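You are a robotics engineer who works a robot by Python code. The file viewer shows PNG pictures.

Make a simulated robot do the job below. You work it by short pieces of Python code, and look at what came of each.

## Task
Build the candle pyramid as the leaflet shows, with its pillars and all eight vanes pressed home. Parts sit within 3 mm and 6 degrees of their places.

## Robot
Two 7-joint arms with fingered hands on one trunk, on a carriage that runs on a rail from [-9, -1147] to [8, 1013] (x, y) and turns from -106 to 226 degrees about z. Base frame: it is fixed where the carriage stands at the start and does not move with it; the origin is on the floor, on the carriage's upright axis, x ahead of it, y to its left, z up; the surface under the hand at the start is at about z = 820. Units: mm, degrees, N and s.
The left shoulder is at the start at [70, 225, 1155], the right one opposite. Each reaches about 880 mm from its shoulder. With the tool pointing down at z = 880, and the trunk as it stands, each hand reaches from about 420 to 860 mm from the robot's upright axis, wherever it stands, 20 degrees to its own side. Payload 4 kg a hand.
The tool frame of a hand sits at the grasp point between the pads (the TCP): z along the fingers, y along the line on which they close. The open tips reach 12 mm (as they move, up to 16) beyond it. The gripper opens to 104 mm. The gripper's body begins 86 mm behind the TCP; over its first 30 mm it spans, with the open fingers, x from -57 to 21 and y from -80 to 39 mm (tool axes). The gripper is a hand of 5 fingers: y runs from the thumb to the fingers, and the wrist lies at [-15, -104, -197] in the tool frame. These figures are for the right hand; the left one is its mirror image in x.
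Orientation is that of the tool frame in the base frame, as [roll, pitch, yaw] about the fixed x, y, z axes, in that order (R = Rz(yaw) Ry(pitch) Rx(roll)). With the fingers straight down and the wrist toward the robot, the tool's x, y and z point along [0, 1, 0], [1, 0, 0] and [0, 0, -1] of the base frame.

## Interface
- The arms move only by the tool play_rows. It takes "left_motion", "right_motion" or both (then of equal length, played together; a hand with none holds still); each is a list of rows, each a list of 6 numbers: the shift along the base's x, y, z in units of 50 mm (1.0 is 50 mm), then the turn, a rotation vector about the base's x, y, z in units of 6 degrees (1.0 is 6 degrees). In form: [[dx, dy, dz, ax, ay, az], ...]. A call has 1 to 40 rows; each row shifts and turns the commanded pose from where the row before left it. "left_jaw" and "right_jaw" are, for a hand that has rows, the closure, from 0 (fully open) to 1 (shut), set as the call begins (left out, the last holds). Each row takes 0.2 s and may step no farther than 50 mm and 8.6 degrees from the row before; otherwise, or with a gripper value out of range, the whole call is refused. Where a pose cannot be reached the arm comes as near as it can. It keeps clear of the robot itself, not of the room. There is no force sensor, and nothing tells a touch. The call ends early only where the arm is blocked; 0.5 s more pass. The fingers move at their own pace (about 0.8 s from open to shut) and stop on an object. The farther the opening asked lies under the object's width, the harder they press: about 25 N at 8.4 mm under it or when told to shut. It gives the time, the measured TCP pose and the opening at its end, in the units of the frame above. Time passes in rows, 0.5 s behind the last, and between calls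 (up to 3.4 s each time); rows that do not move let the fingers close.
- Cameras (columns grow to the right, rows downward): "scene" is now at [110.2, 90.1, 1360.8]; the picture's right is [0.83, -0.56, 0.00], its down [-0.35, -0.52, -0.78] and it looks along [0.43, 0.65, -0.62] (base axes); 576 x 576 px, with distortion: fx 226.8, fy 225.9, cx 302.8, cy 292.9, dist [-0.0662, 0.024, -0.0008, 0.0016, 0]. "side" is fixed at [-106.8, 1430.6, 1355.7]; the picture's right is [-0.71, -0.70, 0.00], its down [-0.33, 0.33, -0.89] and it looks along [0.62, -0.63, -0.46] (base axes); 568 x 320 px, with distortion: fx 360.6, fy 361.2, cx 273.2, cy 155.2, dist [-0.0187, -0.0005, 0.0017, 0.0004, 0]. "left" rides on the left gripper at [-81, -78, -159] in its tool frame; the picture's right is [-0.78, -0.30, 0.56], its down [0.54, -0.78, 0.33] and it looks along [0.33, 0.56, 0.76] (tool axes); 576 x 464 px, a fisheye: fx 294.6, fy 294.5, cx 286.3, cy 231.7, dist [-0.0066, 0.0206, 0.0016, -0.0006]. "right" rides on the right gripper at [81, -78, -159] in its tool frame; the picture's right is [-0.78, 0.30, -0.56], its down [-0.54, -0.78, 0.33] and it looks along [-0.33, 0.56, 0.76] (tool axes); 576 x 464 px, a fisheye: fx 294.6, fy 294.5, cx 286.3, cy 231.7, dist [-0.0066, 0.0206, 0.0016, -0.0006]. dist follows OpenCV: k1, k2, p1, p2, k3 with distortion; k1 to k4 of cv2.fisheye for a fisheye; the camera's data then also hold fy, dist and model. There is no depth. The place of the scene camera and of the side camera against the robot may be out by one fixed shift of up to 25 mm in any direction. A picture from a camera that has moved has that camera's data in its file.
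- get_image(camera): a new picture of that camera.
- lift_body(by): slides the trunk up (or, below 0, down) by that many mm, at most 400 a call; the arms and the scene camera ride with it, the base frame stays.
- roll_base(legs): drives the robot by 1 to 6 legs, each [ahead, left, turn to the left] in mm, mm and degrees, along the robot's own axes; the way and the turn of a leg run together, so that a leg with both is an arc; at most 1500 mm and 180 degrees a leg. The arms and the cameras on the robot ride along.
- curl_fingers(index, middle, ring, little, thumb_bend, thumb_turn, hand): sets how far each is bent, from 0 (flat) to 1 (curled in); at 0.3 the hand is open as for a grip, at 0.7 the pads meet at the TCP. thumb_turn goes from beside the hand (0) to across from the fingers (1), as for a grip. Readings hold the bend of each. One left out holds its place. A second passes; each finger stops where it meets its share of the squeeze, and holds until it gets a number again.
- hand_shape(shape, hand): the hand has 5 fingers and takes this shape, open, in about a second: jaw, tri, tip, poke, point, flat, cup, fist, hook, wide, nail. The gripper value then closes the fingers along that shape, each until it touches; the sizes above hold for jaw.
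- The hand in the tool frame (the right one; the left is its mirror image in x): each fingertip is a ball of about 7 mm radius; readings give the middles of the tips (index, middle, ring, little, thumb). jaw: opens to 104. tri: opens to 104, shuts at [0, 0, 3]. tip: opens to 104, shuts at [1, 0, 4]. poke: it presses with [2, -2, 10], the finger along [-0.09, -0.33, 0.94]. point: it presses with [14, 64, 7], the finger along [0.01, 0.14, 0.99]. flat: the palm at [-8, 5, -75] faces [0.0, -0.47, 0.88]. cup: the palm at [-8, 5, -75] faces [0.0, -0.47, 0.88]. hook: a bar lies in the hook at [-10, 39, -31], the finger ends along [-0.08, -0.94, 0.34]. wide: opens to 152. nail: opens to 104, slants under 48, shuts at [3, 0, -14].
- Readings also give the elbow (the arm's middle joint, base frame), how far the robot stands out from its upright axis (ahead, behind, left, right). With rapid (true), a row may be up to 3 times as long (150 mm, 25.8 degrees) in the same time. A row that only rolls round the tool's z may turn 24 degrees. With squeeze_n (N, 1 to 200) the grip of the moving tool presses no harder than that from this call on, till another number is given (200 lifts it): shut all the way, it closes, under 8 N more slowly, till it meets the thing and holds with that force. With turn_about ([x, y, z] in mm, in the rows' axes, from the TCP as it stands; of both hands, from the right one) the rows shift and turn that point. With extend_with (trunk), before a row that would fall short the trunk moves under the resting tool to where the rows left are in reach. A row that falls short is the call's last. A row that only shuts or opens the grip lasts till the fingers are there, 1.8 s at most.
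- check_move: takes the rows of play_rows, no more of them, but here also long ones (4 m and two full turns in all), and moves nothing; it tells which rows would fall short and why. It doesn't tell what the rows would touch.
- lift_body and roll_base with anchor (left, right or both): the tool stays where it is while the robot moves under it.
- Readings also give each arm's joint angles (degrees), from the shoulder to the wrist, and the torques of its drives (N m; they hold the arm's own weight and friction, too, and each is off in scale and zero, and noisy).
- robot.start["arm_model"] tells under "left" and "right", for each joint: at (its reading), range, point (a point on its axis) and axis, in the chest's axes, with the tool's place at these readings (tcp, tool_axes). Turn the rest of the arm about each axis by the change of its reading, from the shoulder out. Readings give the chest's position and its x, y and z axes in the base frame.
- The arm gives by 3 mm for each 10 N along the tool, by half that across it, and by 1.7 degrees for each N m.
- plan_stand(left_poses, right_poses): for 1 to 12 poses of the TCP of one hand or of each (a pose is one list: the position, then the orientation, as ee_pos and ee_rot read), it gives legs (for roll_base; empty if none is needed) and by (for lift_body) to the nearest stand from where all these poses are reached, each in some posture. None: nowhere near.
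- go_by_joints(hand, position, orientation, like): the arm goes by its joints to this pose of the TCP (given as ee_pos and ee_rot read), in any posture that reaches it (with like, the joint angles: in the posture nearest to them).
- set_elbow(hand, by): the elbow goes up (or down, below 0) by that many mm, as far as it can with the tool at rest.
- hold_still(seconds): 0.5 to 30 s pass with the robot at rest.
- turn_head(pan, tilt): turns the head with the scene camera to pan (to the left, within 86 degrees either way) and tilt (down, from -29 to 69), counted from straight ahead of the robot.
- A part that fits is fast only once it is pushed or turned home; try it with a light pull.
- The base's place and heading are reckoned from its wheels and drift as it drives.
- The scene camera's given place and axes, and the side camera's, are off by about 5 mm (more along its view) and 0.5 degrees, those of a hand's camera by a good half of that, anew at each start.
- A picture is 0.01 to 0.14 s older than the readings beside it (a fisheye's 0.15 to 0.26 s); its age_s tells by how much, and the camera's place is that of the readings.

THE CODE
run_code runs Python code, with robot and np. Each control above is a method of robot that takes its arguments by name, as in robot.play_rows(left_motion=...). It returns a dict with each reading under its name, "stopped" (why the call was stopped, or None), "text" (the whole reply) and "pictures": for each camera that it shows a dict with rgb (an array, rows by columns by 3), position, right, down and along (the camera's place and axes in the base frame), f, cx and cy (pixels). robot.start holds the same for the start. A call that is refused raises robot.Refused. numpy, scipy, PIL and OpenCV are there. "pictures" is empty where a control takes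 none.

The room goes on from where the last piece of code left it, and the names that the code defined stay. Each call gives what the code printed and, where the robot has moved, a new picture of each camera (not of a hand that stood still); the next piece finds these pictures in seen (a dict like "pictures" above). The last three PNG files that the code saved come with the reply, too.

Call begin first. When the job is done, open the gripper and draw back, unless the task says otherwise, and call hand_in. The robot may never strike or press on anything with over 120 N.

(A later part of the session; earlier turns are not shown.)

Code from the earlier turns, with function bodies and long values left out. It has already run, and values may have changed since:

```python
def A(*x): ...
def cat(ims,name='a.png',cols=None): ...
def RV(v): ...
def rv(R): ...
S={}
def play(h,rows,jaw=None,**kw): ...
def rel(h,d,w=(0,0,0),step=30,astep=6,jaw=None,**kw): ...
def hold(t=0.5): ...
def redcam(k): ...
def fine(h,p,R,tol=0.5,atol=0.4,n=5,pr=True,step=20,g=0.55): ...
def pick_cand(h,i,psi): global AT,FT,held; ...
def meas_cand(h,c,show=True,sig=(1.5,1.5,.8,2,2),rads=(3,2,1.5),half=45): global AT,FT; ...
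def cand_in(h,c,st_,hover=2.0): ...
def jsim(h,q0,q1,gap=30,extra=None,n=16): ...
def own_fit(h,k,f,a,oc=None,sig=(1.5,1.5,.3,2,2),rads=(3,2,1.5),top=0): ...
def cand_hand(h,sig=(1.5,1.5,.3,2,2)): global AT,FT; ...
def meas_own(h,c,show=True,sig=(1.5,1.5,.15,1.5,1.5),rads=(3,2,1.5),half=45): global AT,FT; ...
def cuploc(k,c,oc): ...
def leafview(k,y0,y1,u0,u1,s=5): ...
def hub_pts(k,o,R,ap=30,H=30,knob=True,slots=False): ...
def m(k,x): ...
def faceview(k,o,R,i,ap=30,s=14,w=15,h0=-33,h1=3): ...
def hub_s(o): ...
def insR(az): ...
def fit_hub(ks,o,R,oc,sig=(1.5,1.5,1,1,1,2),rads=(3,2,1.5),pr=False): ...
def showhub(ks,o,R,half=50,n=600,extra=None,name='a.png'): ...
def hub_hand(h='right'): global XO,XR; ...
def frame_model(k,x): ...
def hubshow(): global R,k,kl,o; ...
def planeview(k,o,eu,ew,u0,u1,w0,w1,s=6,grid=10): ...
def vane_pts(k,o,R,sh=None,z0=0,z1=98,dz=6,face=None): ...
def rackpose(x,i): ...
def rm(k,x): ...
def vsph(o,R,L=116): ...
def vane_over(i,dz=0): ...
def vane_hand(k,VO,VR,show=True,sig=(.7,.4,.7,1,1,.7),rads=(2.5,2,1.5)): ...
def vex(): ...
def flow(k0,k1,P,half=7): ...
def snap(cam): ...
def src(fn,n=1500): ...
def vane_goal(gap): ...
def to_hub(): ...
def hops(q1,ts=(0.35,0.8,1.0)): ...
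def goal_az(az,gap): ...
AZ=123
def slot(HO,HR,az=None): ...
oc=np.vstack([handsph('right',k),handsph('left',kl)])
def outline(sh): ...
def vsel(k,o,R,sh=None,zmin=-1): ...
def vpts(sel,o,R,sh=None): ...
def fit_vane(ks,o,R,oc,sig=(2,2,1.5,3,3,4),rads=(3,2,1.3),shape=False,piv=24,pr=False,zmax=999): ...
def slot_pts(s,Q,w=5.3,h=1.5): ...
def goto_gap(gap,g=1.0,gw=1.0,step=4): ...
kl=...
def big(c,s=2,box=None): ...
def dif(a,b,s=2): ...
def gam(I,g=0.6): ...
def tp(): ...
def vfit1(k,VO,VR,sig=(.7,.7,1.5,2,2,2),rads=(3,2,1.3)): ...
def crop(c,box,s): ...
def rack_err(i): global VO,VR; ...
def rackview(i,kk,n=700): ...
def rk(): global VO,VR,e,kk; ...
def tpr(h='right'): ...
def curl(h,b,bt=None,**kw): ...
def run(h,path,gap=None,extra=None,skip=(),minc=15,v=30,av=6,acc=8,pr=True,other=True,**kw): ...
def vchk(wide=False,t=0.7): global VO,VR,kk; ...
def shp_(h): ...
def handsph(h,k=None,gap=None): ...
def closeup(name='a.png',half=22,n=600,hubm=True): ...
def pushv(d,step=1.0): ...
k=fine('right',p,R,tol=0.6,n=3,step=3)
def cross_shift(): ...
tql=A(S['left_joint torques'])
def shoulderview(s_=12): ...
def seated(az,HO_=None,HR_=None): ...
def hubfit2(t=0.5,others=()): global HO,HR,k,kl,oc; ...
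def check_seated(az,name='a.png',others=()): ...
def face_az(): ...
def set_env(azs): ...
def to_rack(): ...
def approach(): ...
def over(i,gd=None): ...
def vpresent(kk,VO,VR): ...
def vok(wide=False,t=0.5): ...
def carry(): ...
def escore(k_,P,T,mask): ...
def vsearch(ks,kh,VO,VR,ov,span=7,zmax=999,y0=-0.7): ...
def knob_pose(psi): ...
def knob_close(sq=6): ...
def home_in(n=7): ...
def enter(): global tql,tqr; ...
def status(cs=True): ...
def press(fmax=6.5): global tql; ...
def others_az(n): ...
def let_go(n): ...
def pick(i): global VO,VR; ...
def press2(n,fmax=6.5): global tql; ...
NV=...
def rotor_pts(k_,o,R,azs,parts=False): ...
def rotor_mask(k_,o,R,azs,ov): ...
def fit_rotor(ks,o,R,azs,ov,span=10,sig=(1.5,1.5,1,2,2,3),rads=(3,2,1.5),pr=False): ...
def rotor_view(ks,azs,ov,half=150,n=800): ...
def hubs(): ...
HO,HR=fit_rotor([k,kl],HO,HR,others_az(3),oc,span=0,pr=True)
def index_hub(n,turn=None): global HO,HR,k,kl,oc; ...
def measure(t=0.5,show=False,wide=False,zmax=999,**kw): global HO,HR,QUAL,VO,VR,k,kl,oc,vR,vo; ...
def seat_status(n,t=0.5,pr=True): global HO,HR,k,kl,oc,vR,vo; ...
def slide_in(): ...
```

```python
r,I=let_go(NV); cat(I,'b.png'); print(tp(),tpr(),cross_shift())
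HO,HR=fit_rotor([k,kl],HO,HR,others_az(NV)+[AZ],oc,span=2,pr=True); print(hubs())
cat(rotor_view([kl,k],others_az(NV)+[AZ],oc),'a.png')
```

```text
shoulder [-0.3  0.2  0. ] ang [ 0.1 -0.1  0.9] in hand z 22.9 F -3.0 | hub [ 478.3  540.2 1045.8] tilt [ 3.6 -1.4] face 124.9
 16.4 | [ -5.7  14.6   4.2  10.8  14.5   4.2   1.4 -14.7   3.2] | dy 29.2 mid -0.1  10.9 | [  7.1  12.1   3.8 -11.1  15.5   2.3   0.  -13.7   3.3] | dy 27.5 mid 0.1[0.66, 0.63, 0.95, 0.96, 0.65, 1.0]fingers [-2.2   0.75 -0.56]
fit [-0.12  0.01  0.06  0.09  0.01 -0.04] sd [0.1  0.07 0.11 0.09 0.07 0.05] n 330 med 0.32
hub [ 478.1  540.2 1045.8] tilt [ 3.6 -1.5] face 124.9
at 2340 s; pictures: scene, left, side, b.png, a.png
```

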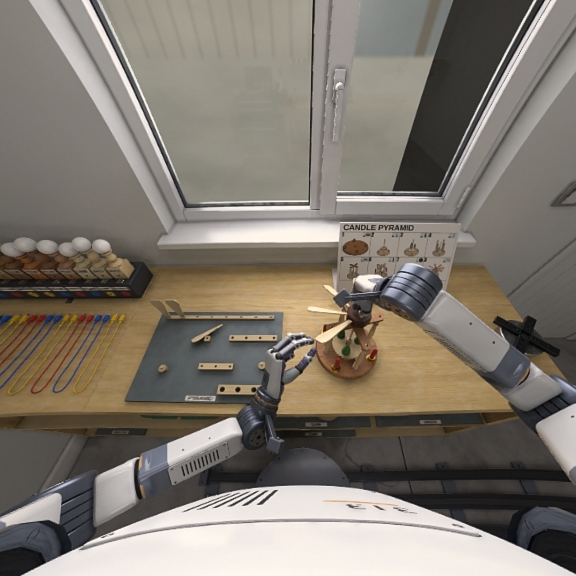

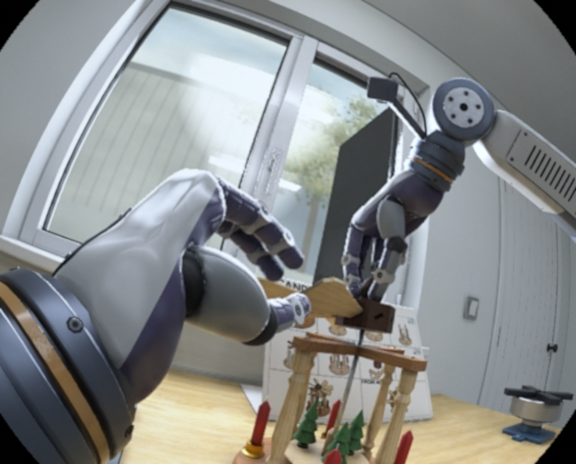

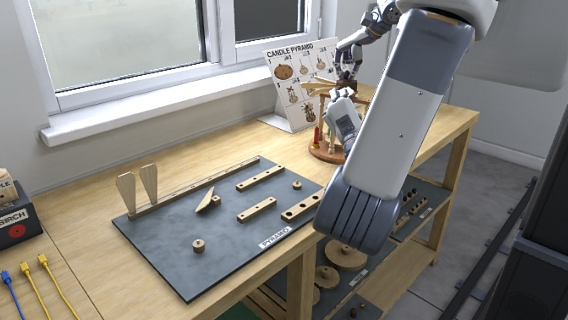

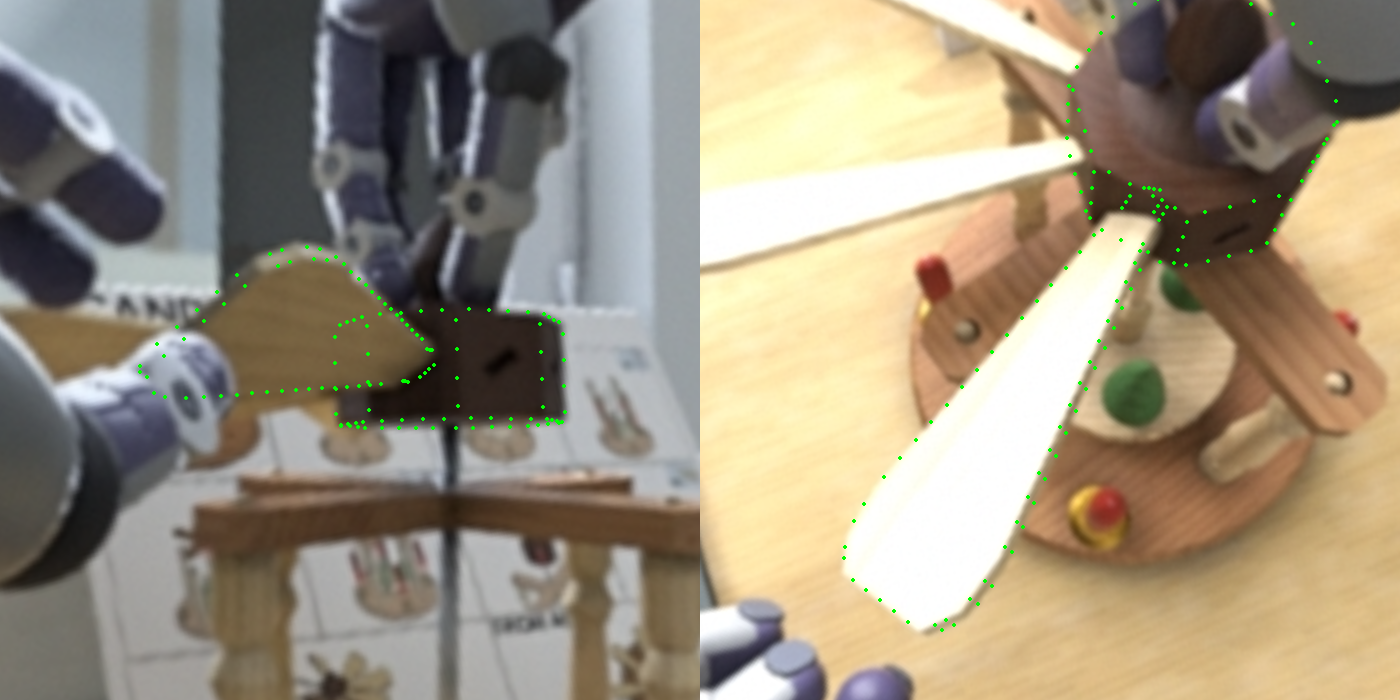

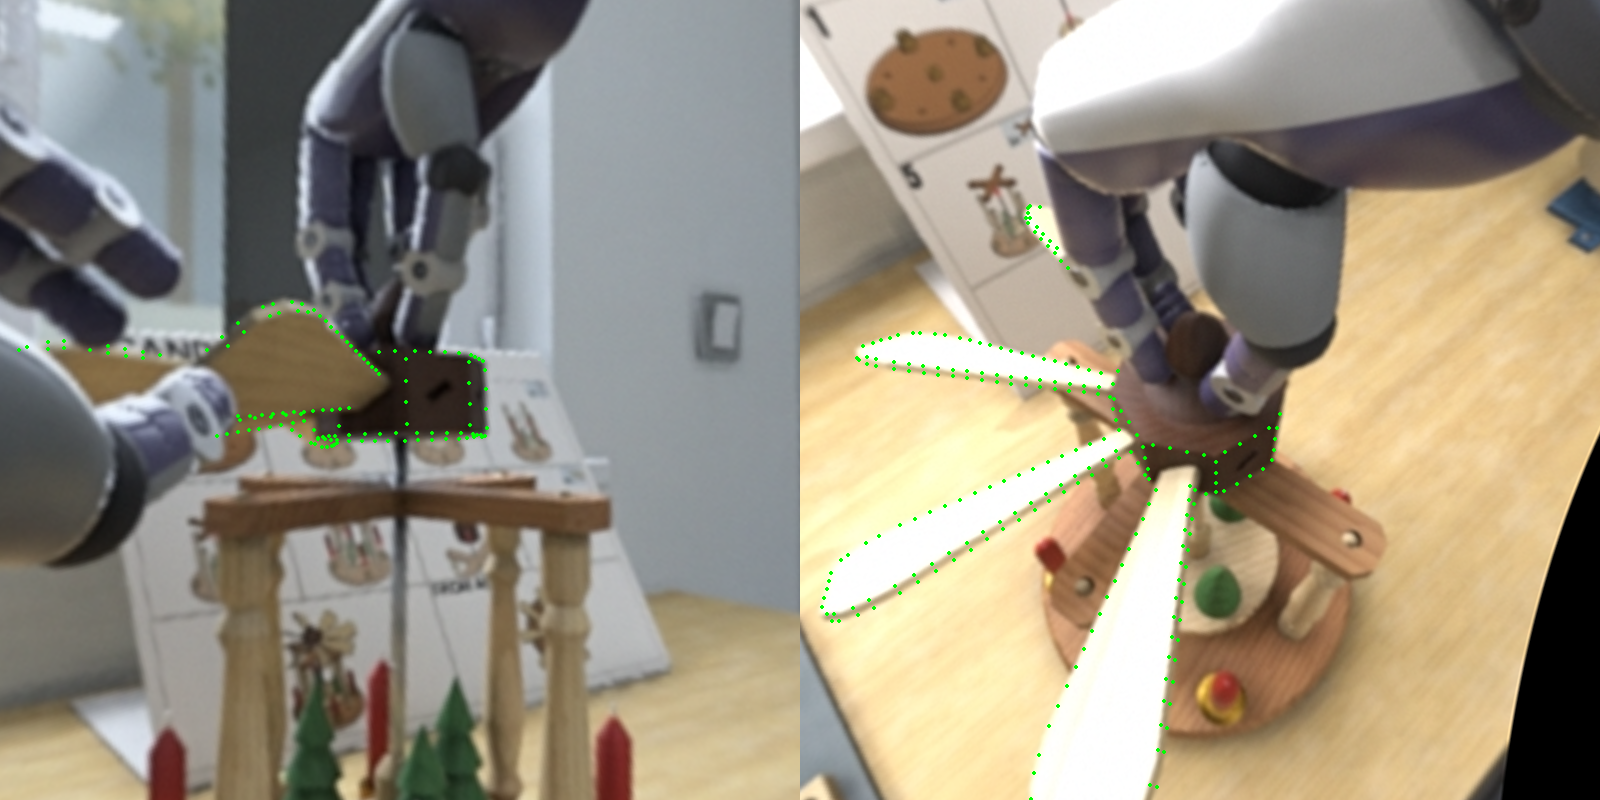

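```python
NV=4; KN=A(478.0,542.8,1060)
s,Q=slot(HO,HR); rel('left',-Q[:,2]*25,step=10)
cat(index_hub(NV),'b.png')
to_rack(); cat(pick(1),'a.png')
```

```text
hub [ 478.6  543.1 1045.3] tilt [ 2. -3.] face 128.6  14.8 | [  6.7  15.5   4.9 -11.1  15.9   5.2  -0.9 -13.2   2.9] | dy 28.9 mid 1.2[0.63, 0.63, 0.95, 0.96, 0.66, 1.0]fingers
0.3 [23.9, 63.7, -58.7, 111.9, 46.0, 19.1, 44.5] 16.5
0.7 [34.8, 67.0, -51.6, 120.1, 48.2, -33.8, 48.0] 16.5
1.0 [46.2, 70.3, -50.1, 126.1, 48.9, -72.6, 52.9] 16.5
fine left 4 at [ 601.99 1123.05  925.04] err [-0.16 -0.61 -0.18] [ 0.15 -0.04 -0.12]
  1.7 | [-6.1  8.2  3.9 11.   7.1  4.2 -0.2 -7.8  2.9] | dy 15.4 mid -0.1
      1.7 | [-6.1  8.2  3.9 11.2  6.7  2.6  0.4 -7.1  3.9] | dy 14.5 mid 0.2 [  1.6  -0.4 -22. ] [-0.1  1.2 -1.7] [ 3.9 -0.2 91.1]
      1.7 | [-6.1  8.2  3.9 11.2  6.7  2.6  0.4 -7.1  3.9] | dy 14.5 mid 0.2 [  1.5  -0.2 -22.1] [ 0.7  1.3 -2.4] [ 4.1 -1.5 91.1]
      1.7 | [-6.1  8.2  3.9 11.2  6.7  2.6  0.4 -7.1  3.9] | dy 14.5 mid 0.2 [  1.6  -0.3 -22.3] [ 0.4  1.2 -2.8] [ 4.  -1.2 90.9]
  1.7 | [-6.1  8.2  3.9 11.2  6.7  2.6  0.4 -7.1  3.9] | dy 14.5 mid 0.2
at 2383 s; pictures: scene, right, left, side, b.png, a.png
```

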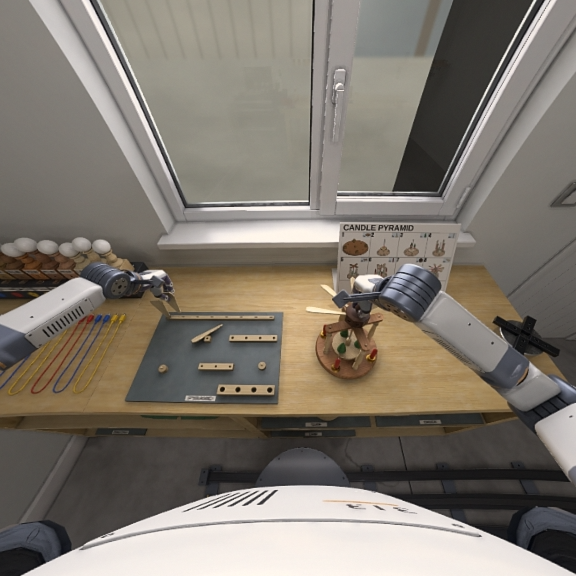

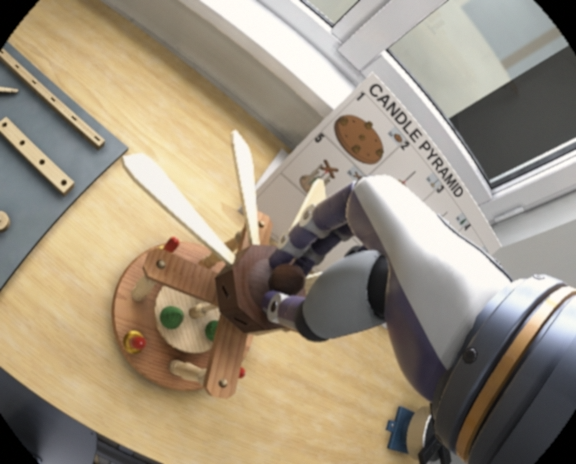

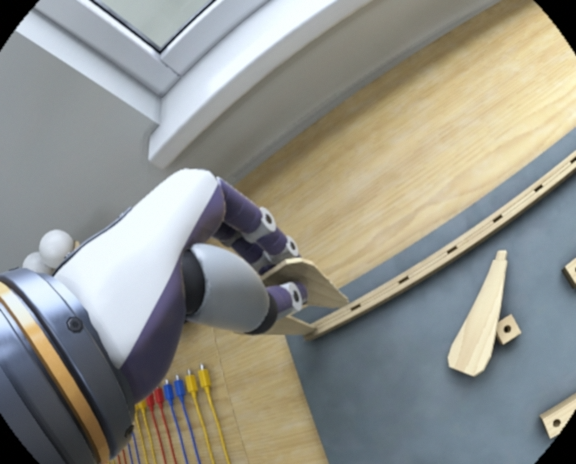

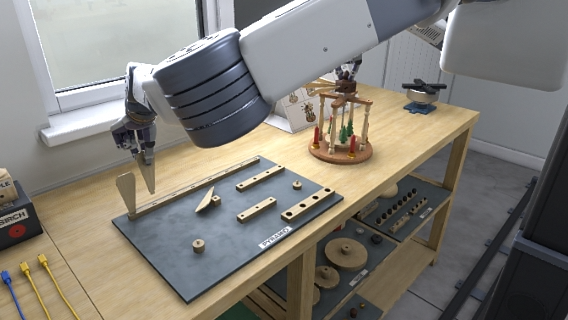

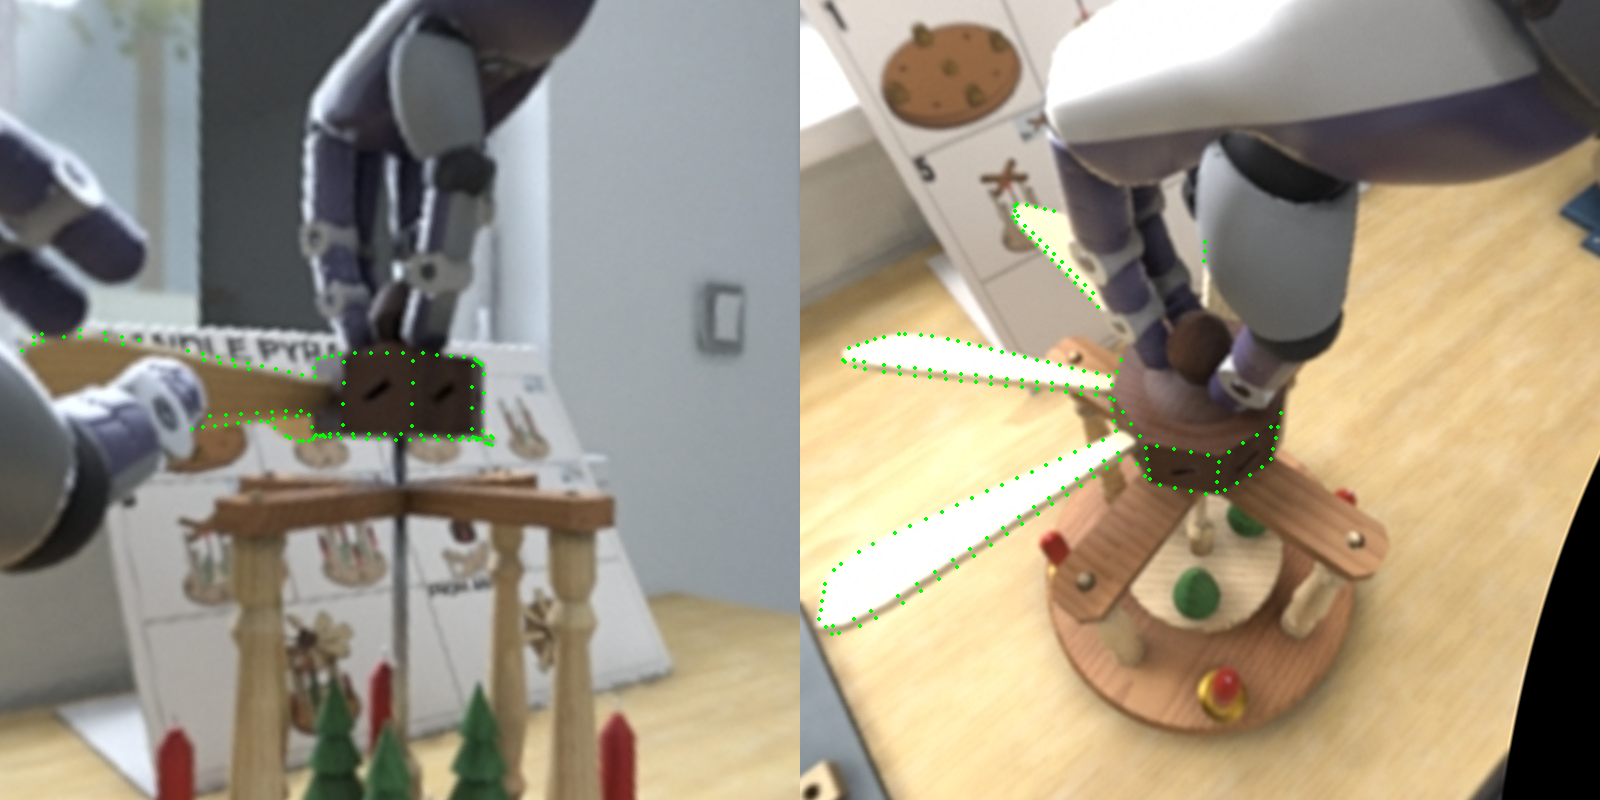

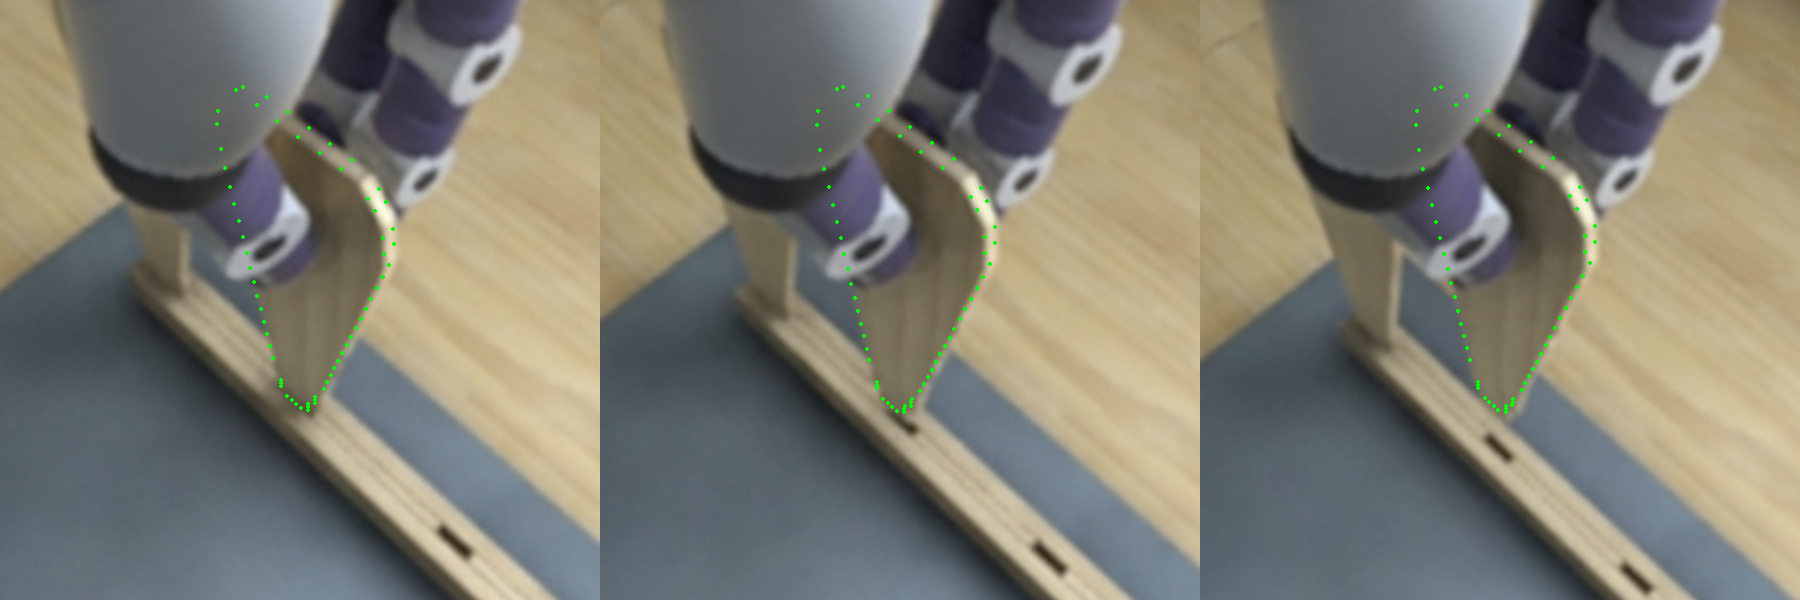

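```python
V0s=(A(1.8,0,-22),RV(A(1,0,-2)))
VO,VR=V0s
carry()
print(VO,rv(VR))
VO,VR=V0s
measure(wide=True); measure(0); closeup()
```

```text
1.7 | [-6.1  8.2  3.9 11.2  6.7  2.6  0.4 -7.1  3.9] | dy 14.5 mid 0.2 [  1.6  -0.3 -22.3] [ 0.5  1.  -2.5] [ 3.7 -1.3 90.8]
      1.7 | [-6.1  8.2  3.9 11.2  6.7  2.6  0.4 -7.1  3.9] | dy 14.5 mid 0.2 [  1.7  -0.6 -22.7] [-0.2  1.2 -3.3] [ 4.  -0.2 90.5]
      1.7 | [-6.1  8.2  3.9 11.2  6.7  2.6  0.4 -7.1  3.9] | dy 14.5 mid 0.2 [  1.6  -0.5 -22.6] [ 0.3  1.4 -3.6] [ 4.3 -1.1 90.6]
0.25 [38.5, 68.0, -53.8, 121.3, 48.9, -39.7, 48.6] 1.7
0.45 [34.6, 67.0, -59.5, 116.9, 48.2, -11.8, 46.6] 1.7
0.75 [28.2, 65.0, -67.3, 110.8, 50.2, 28.7, 40.8] 1.6
      1.6 | [-6.2  7.4  3.3 11.2  6.7  2.6  0.4 -7.1  3.9] | dy 14.2 mid -0.0 [  0.3   0.7 -21.8] [ 3.2  4.2 -0.6] [ 8.4 -5.6 90.9]
      1.6 | [-6.2  7.4  3.3 11.2  6.7  2.6  0.4 -7.1  3.9] | dy 14.2 mid -0.0 [  0.9   0.8 -20.6] [ 4.   2.8 -3. ] [ 6.3 -7.2 92.2]
[  0.93   0.78 -20.59] [ 3.97  2.84 -3.05]
tip-slot [ -0.02  -1.42 -18.29] ang [-1.4  2.7  2.5] q 1.03 | hand [ -0.3   0.8 -20.6] [ 4.   4.  -0.8] | hub [ 478.6  543.9 1046. ] tilt [ 2.5 -2.9] face 126.7
tip-slot [  0.05  -1.41 -17.54] ang [-1.4  2.7  2. ] q 1.13 | hand [ -0.2   1.  -19.9] [ 4.1  4.1 -1.4] | hub [ 478.6  544.  1046.1] tilt [ 2.5 -2.9] face 126.6
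at 2405 s; pictures: scene, left, side, b.png, a.png
```

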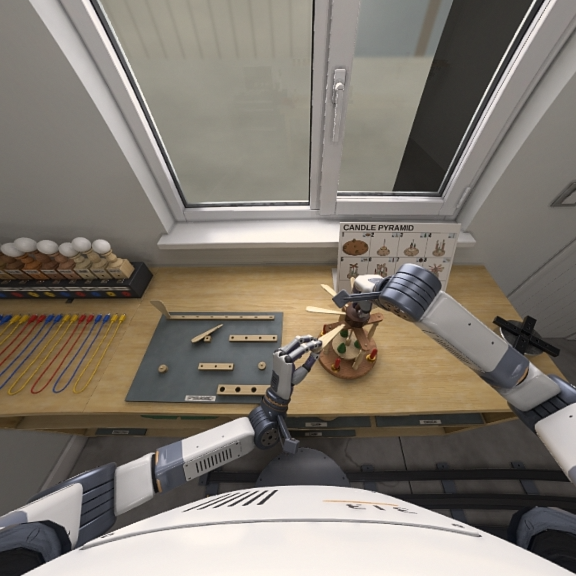

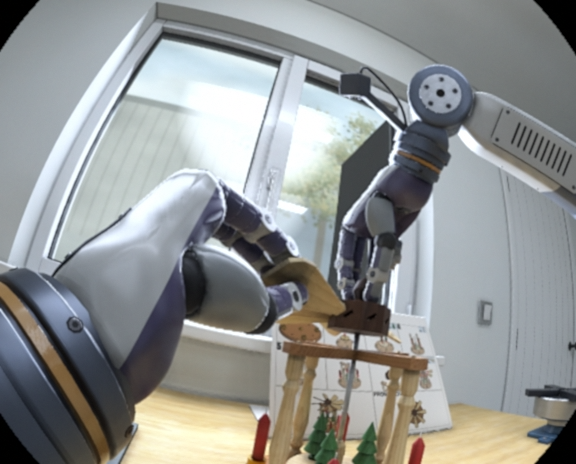

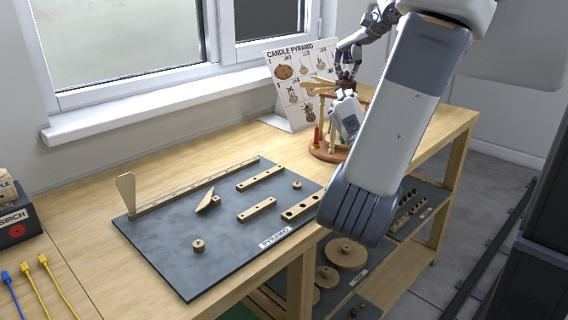

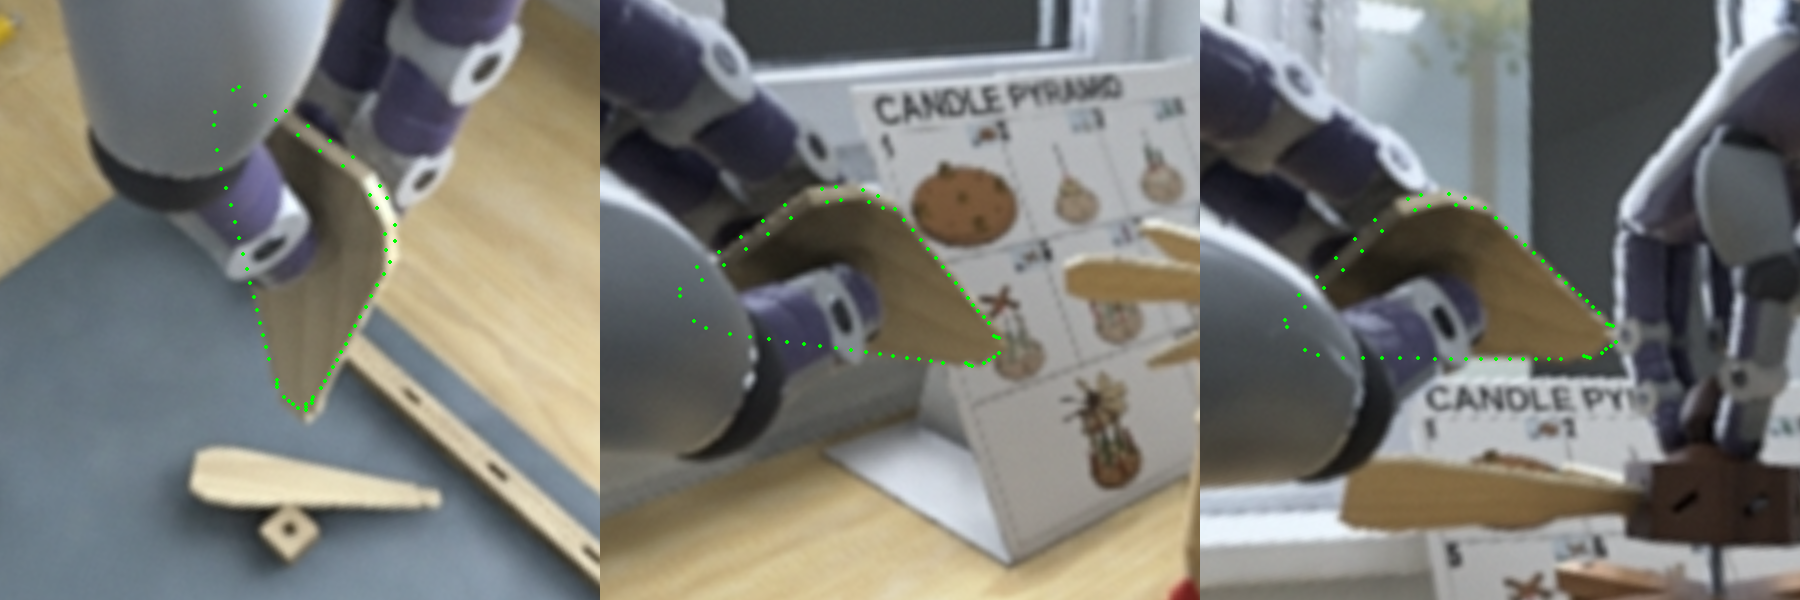

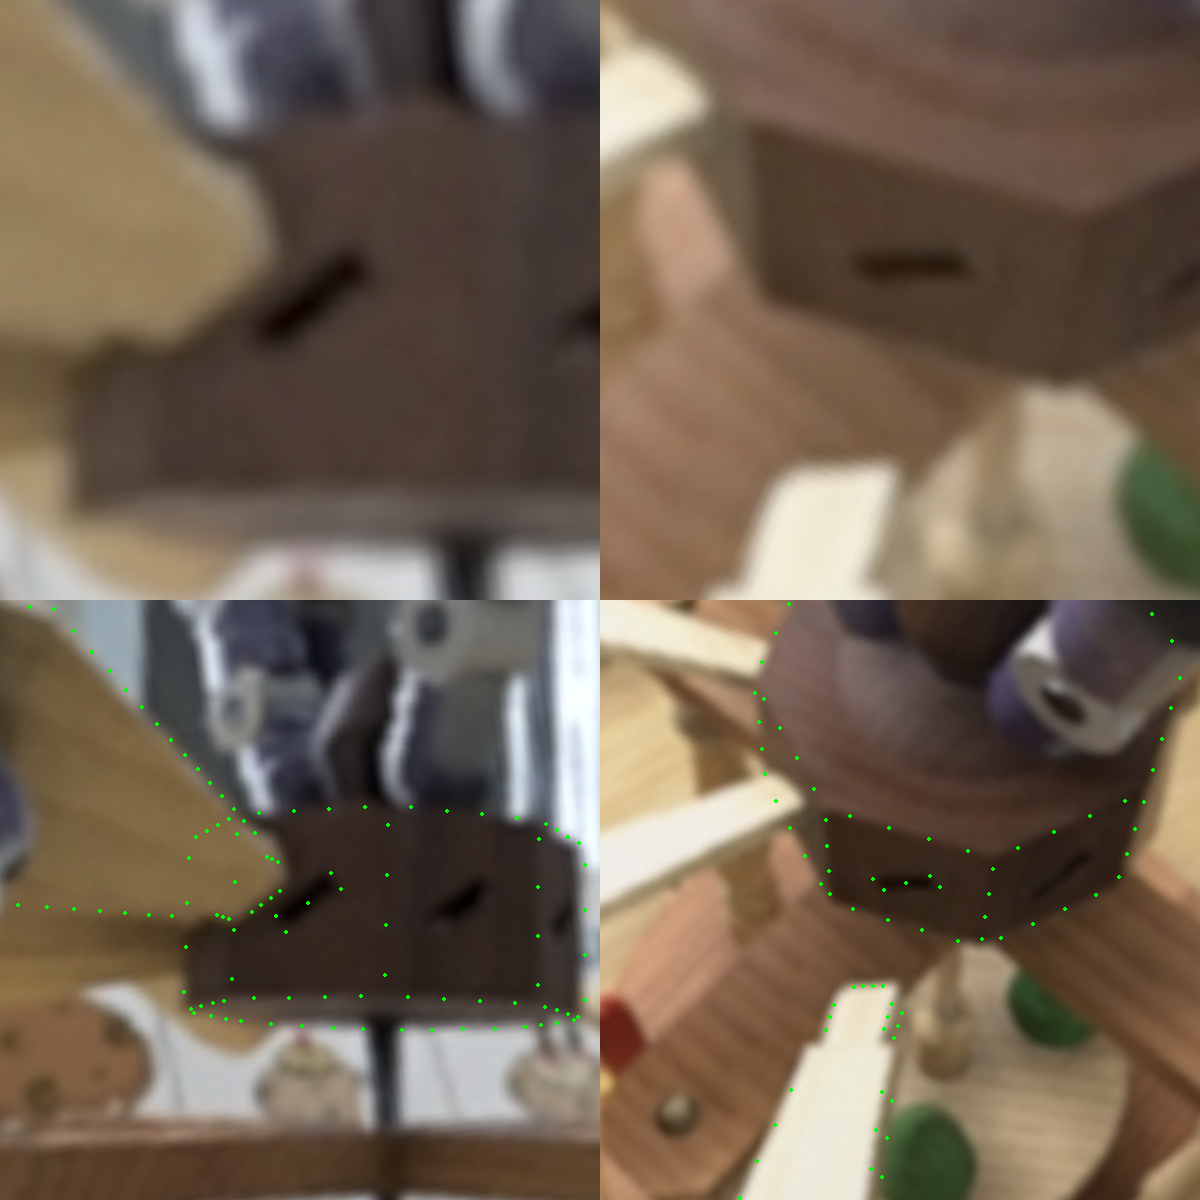

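```python
goto_gap(12); measure(); goto_gap(6,0.8,0.5); measure()
print(home_in()); closeup(); print(tp())
```

```text
tip-slot [  0.65   0.8  -11.82] ang [ 0.   0.1 -0.3] q 1.12 | hand [ -0.2   1.3 -20.1] [ 4.1  4.2 -1.7] | hub [ 478.7  544.  1045.8] tilt [ 2.4 -3. ] face 126.7
tip-slot [-0.65  0.01 -6.31] ang [-0.1 -0.  -0.4] q 1.11 | hand [ -0.    1.3 -19.9] [ 4.1  4.1 -1.8] | hub [ 478.6  543.9 1045.9] tilt [ 2.4 -3. ] face 126.7
tip-slot [-0.61  0.23 -3.68] ang [-0.   0.  -0.3] q 1.13 | hand [ -0.2   1.3 -19.7] [ 4.1  4.2 -1.7] | hub [ 478.7  543.9 1045.7] tilt [ 2.4 -3. ] face 126.7
True
  1.6 | [-6.2  7.4  3.3 11.2  6.7  2.6  0.4 -7.1  3.9] | dy 14.2 mid -0.0
at 2408 s; pictures: scene, left, side, a.png
```

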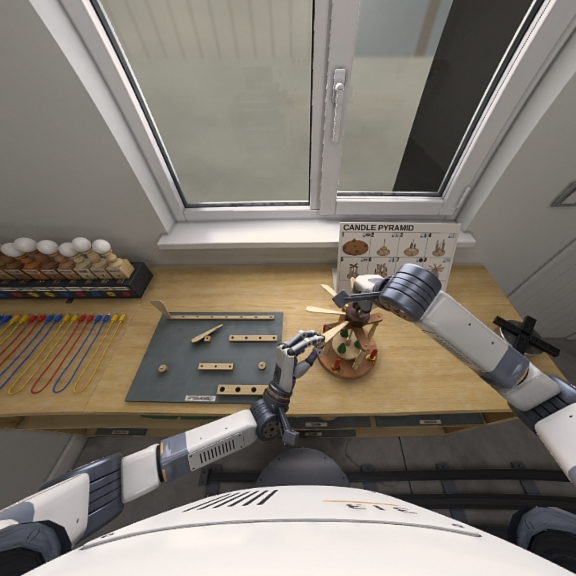

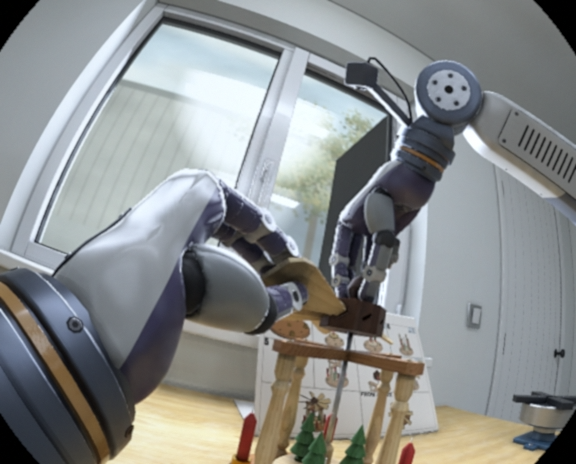

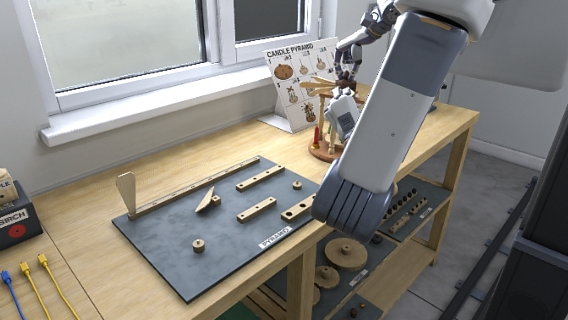

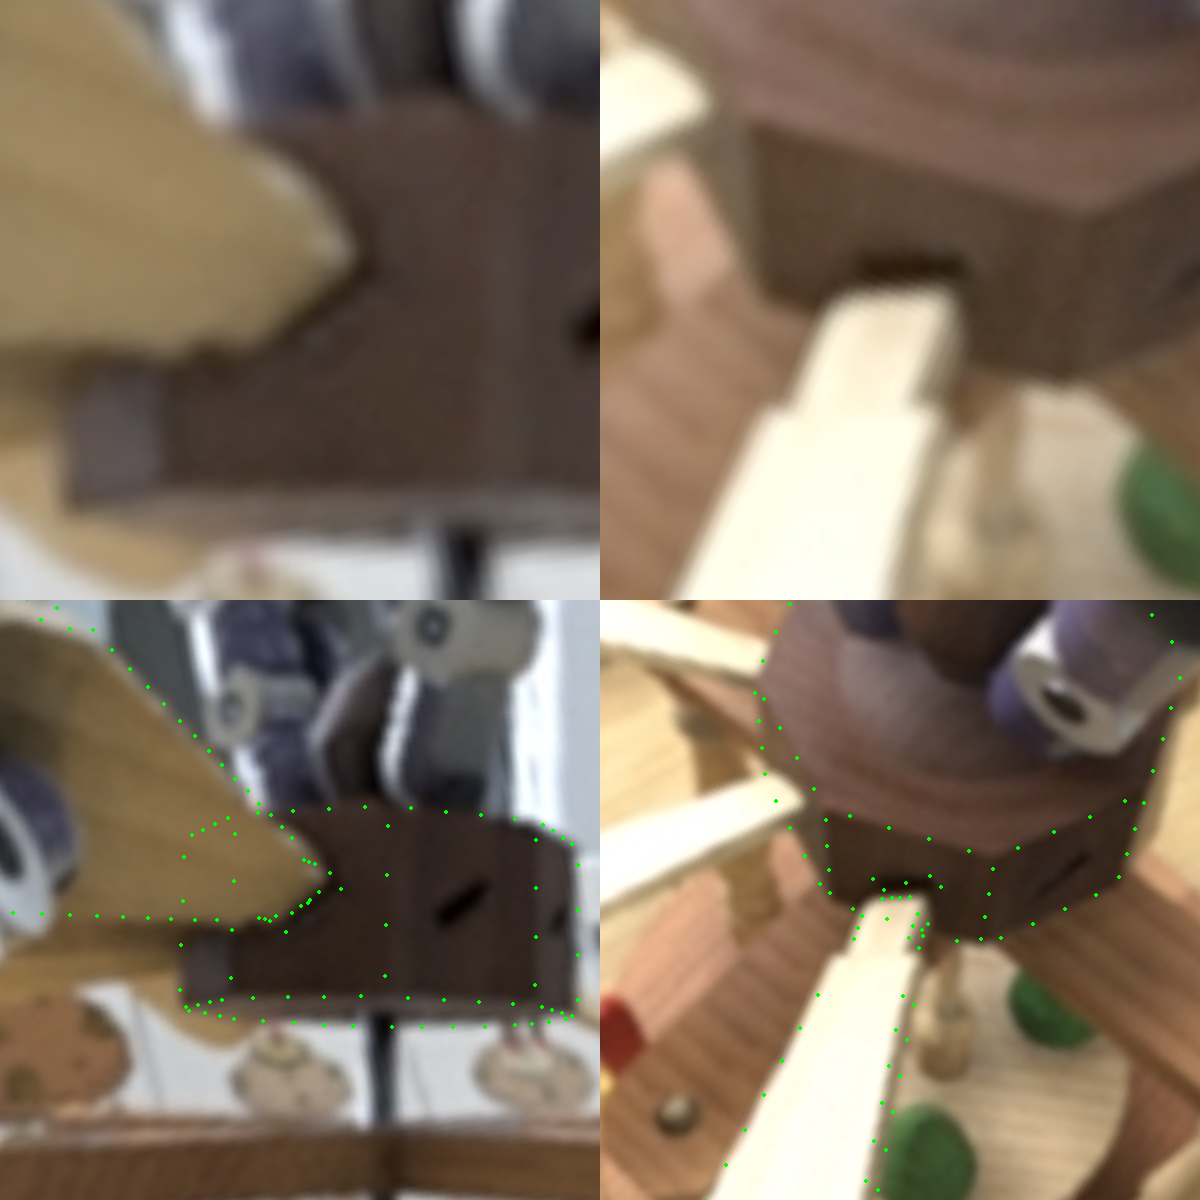

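```python
e=slide_in()
```

```text
tip-slot [ 0.46 -0.07  2.97] ang [ 0.2  0.3 -0.3] q 1.10 | hand [ -0.2   1.5 -19.7] [ 4.4  4.4 -1.8] | hub [ 478.6  543.9 1045.7] tilt [ 2.5 -3. ] face 126.6
-0.008468772784624434
tip-slot [-0.02 -0.22  8.37] ang [ 0.1  0.3 -0.2] q 1.04 | hand [ -0.    1.4 -19.7] [ 4.3  4.3 -1.7] | hub [ 478.7  543.9 1045.8] tilt [ 2.5 -3. ] face 126.6
      FL [-0.5  0.6  1.1] cross  dy 14.2
at 2412 s; pictures: scene, left, side, b.png, a.png
```

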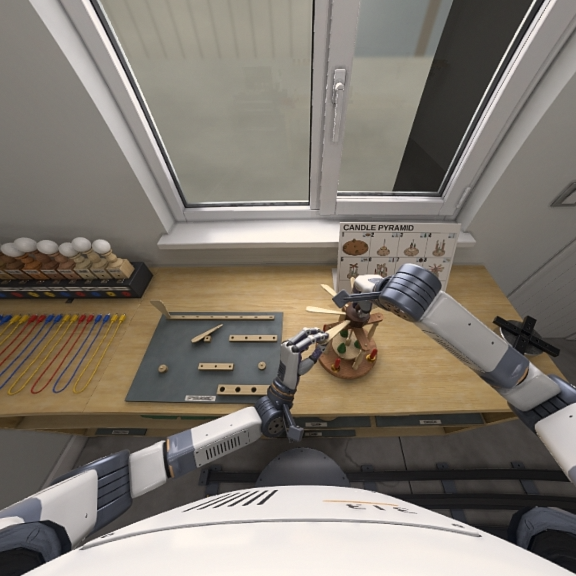

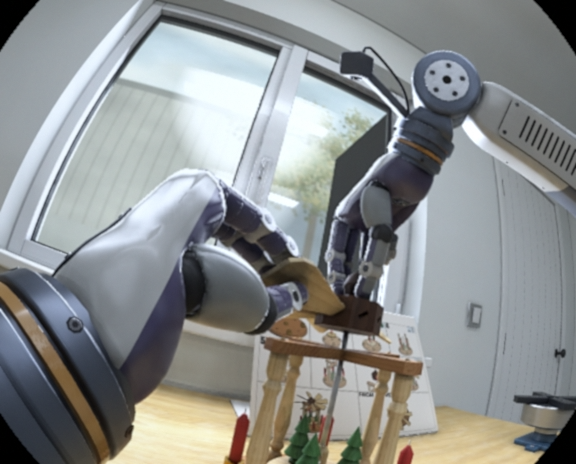

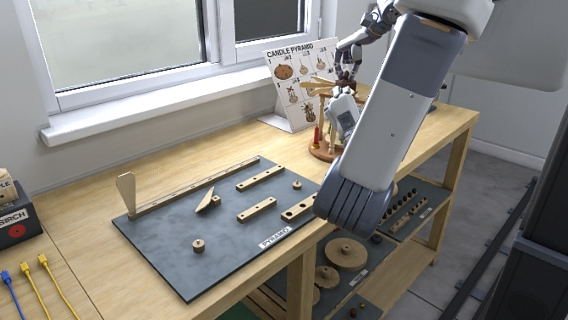

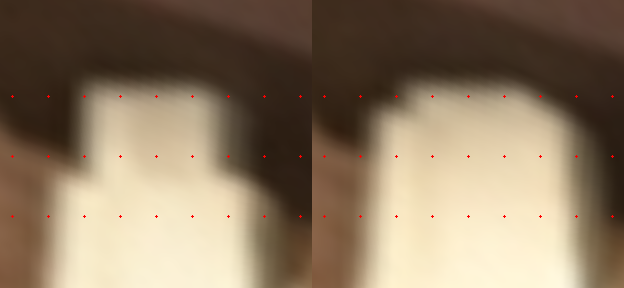

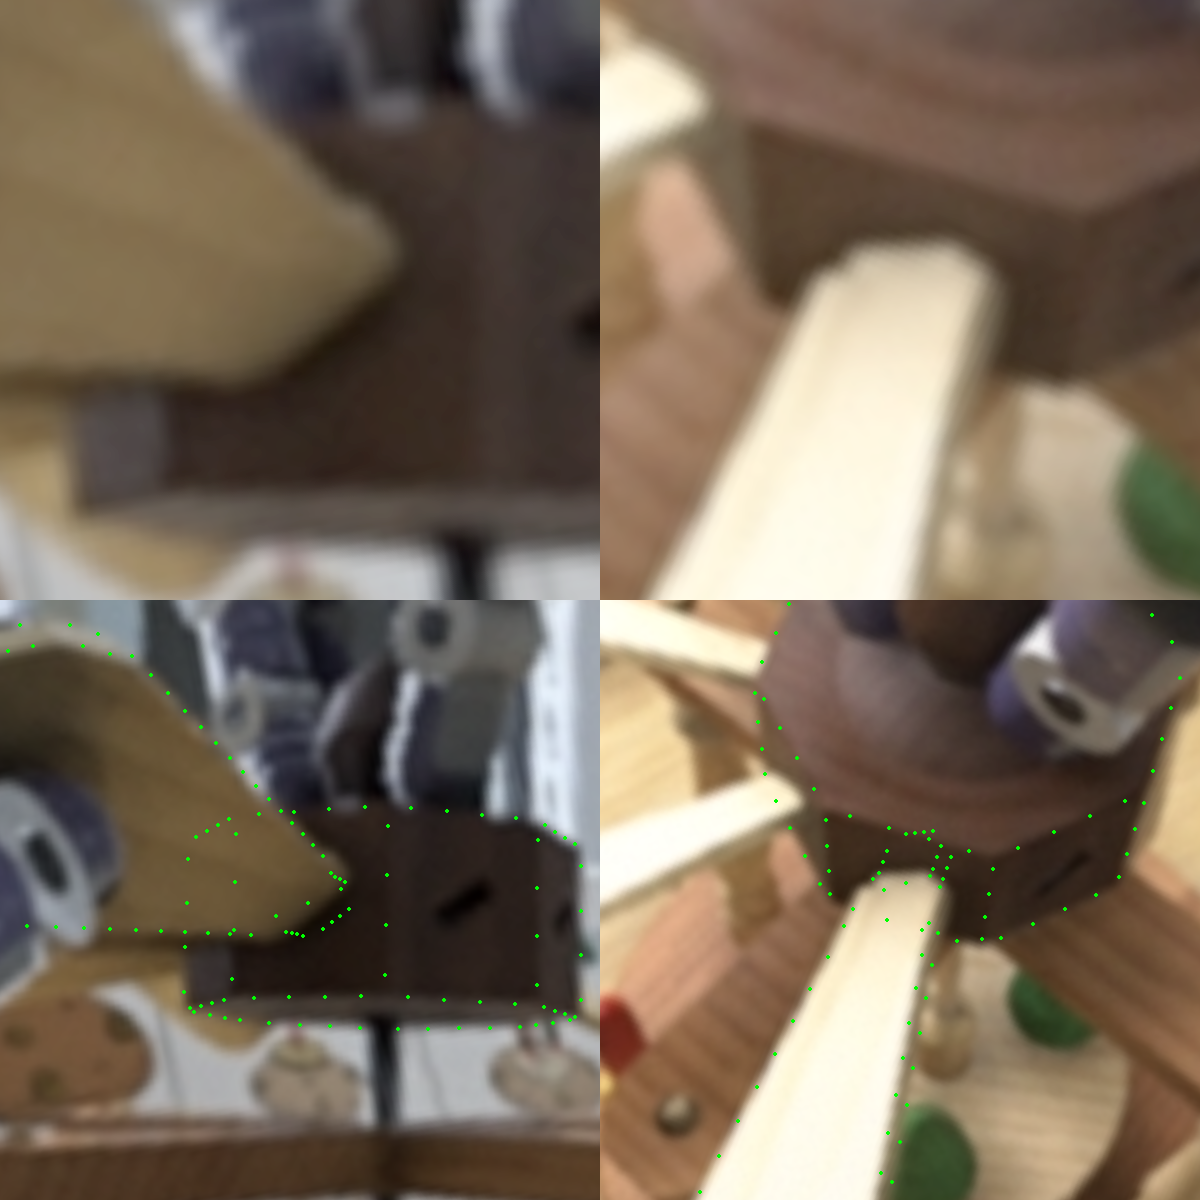

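```python
def press2(n,fmax=6.0,sq=10,b=0.712):
    global tql
    play('right',[[0]*6],None,squeeze_n=12); curl('right',0.67)
    play('left',[[0]*6],None,squeeze_n=sq); curl('left',b)
    hold(0.5); tql=A(S['left_joint torques']); off,w,f,z0=seat_status(n); m=0; fs=[]; print(tp())
    for i in range(7):
        pushv(1.5); m+=1; off,w,f,z=seat_status(n); fs.append(f)
        if f>fmax or z<z0-5: break
    ims=[shoulderview()]
    print('unload',tp()); pushv(-min(4,1.5*(m-1))+0.3,1.5); off,w,f,z1=seat_status(n)
    for i in range(5):
        pushv(-1.3); off,w,f,z=seat_status(n)
        if f<-2.5 or z>z1+3.5 or off[2]<-2: break
    ims.append(shoulderview()); print('max push %.1f, pull %.1f, off %.1f'%(max(fs),f,off[2]),tp()); cat(ims,'b.png')
    return off[2]>-1.0
print(press2(NV))
```

```text
shoulder [-0.   0.1  0.7] ang [ 0.6 -0.4 -1.5] in hand z -17.8 F 0.0 | hub [ 479.1  543.3 1046. ] tilt [ 2.6 -2.5] face 127.5
  0.3 | [-5.6  6.8  3.9 10.7  7.1  3.4  0.4 -7.5  3.1] | dy 14.4 mid -0.3
shoulder [ 0.  -0.1  0.7] ang [ 0.8 -0.8 -0.8] in hand z -18.7 F -0.5 | hub [ 479.2  543.3 1045.6] tilt [ 2.5 -2.5] face 127.5
shoulder [-0.  -0.2  0.9] ang [ 1.3 -0.   0.1] in hand z -20.3 F 1.3 | hub [ 479.5  543.1 1045.6] tilt [ 2.5 -2.1] face 127.4
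shoulder [-0.  -0.1  0.9] ang [ 0.3 -0.   0.3] in hand z -21.4 F 3.2 | hub [ 480.4  542.4 1045.7] tilt [ 2.7 -1.5] face 127.5
shoulder [-0.  -0.1  1. ] ang [0.4 0.1 0.1] in hand z -20.9 F 3.6 | hub [ 481.   541.9 1046. ] tilt [ 3.  -1.3] face 127.5
shoulder [-0.  -0.1  1.1] ang [ 0.3  0.  -0. ] in hand z -21.1 F 4.5 | hub [ 481.   541.8 1046.1] tilt [ 3.  -1.3] face 127.3
shoulder [ 0.  -0.2  0.6] ang [ 0.4 -0.   0.4] in hand z -22.8 F 5.5 | hub [ 481.3  541.  1045.9] tilt [ 3.1 -1.1] face 127.4
unload   0.4 | [-5.5  4.8  2.7 10.1  4.7  1.3  0.5 -8.7  3.4] | dy 13.4 mid -2.0
shoulder [ 0.1 -0.1  0.9] ang [ 0.2  0.1 -0. ] in hand z -21.7 F 0.4 | hub [ 480.7  542.1 1045.9] tilt [ 3.2 -1.4] face 127.7
shoulder [ 0.  -0.1  0.9] ang [0.3 0.  0. ] in hand z -21.5 F 1.1 | hub [ 480.3  542.5 1045.9] tilt [ 3.  -1.5] face 127.9
shoulder [ 0.1 -0.2  0.7] ang [ 0.2 -0.   0.2] in hand z -21.6 F -2.0 | hub [ 479.6  543.2 1045.9] tilt [ 2.9 -1.5] face 127.5
shoulder [0.  0.  1.1] ang [ 0.2  0.1 -0.2] in hand z -21.1 F -3.4 | hub [ 479.3  543.9 1046. ] tilt [ 2.8 -1.9] face 127.2
max push 5.5, pull -3.4, off 1.1   0.6 | [-5.5  4.8  2.7 10.1  4.7  1.3  0.5 -8.7  3.4] | dy 13.4 mid -2.0
True
at 2429 s; pictures: scene, side, b.png
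```

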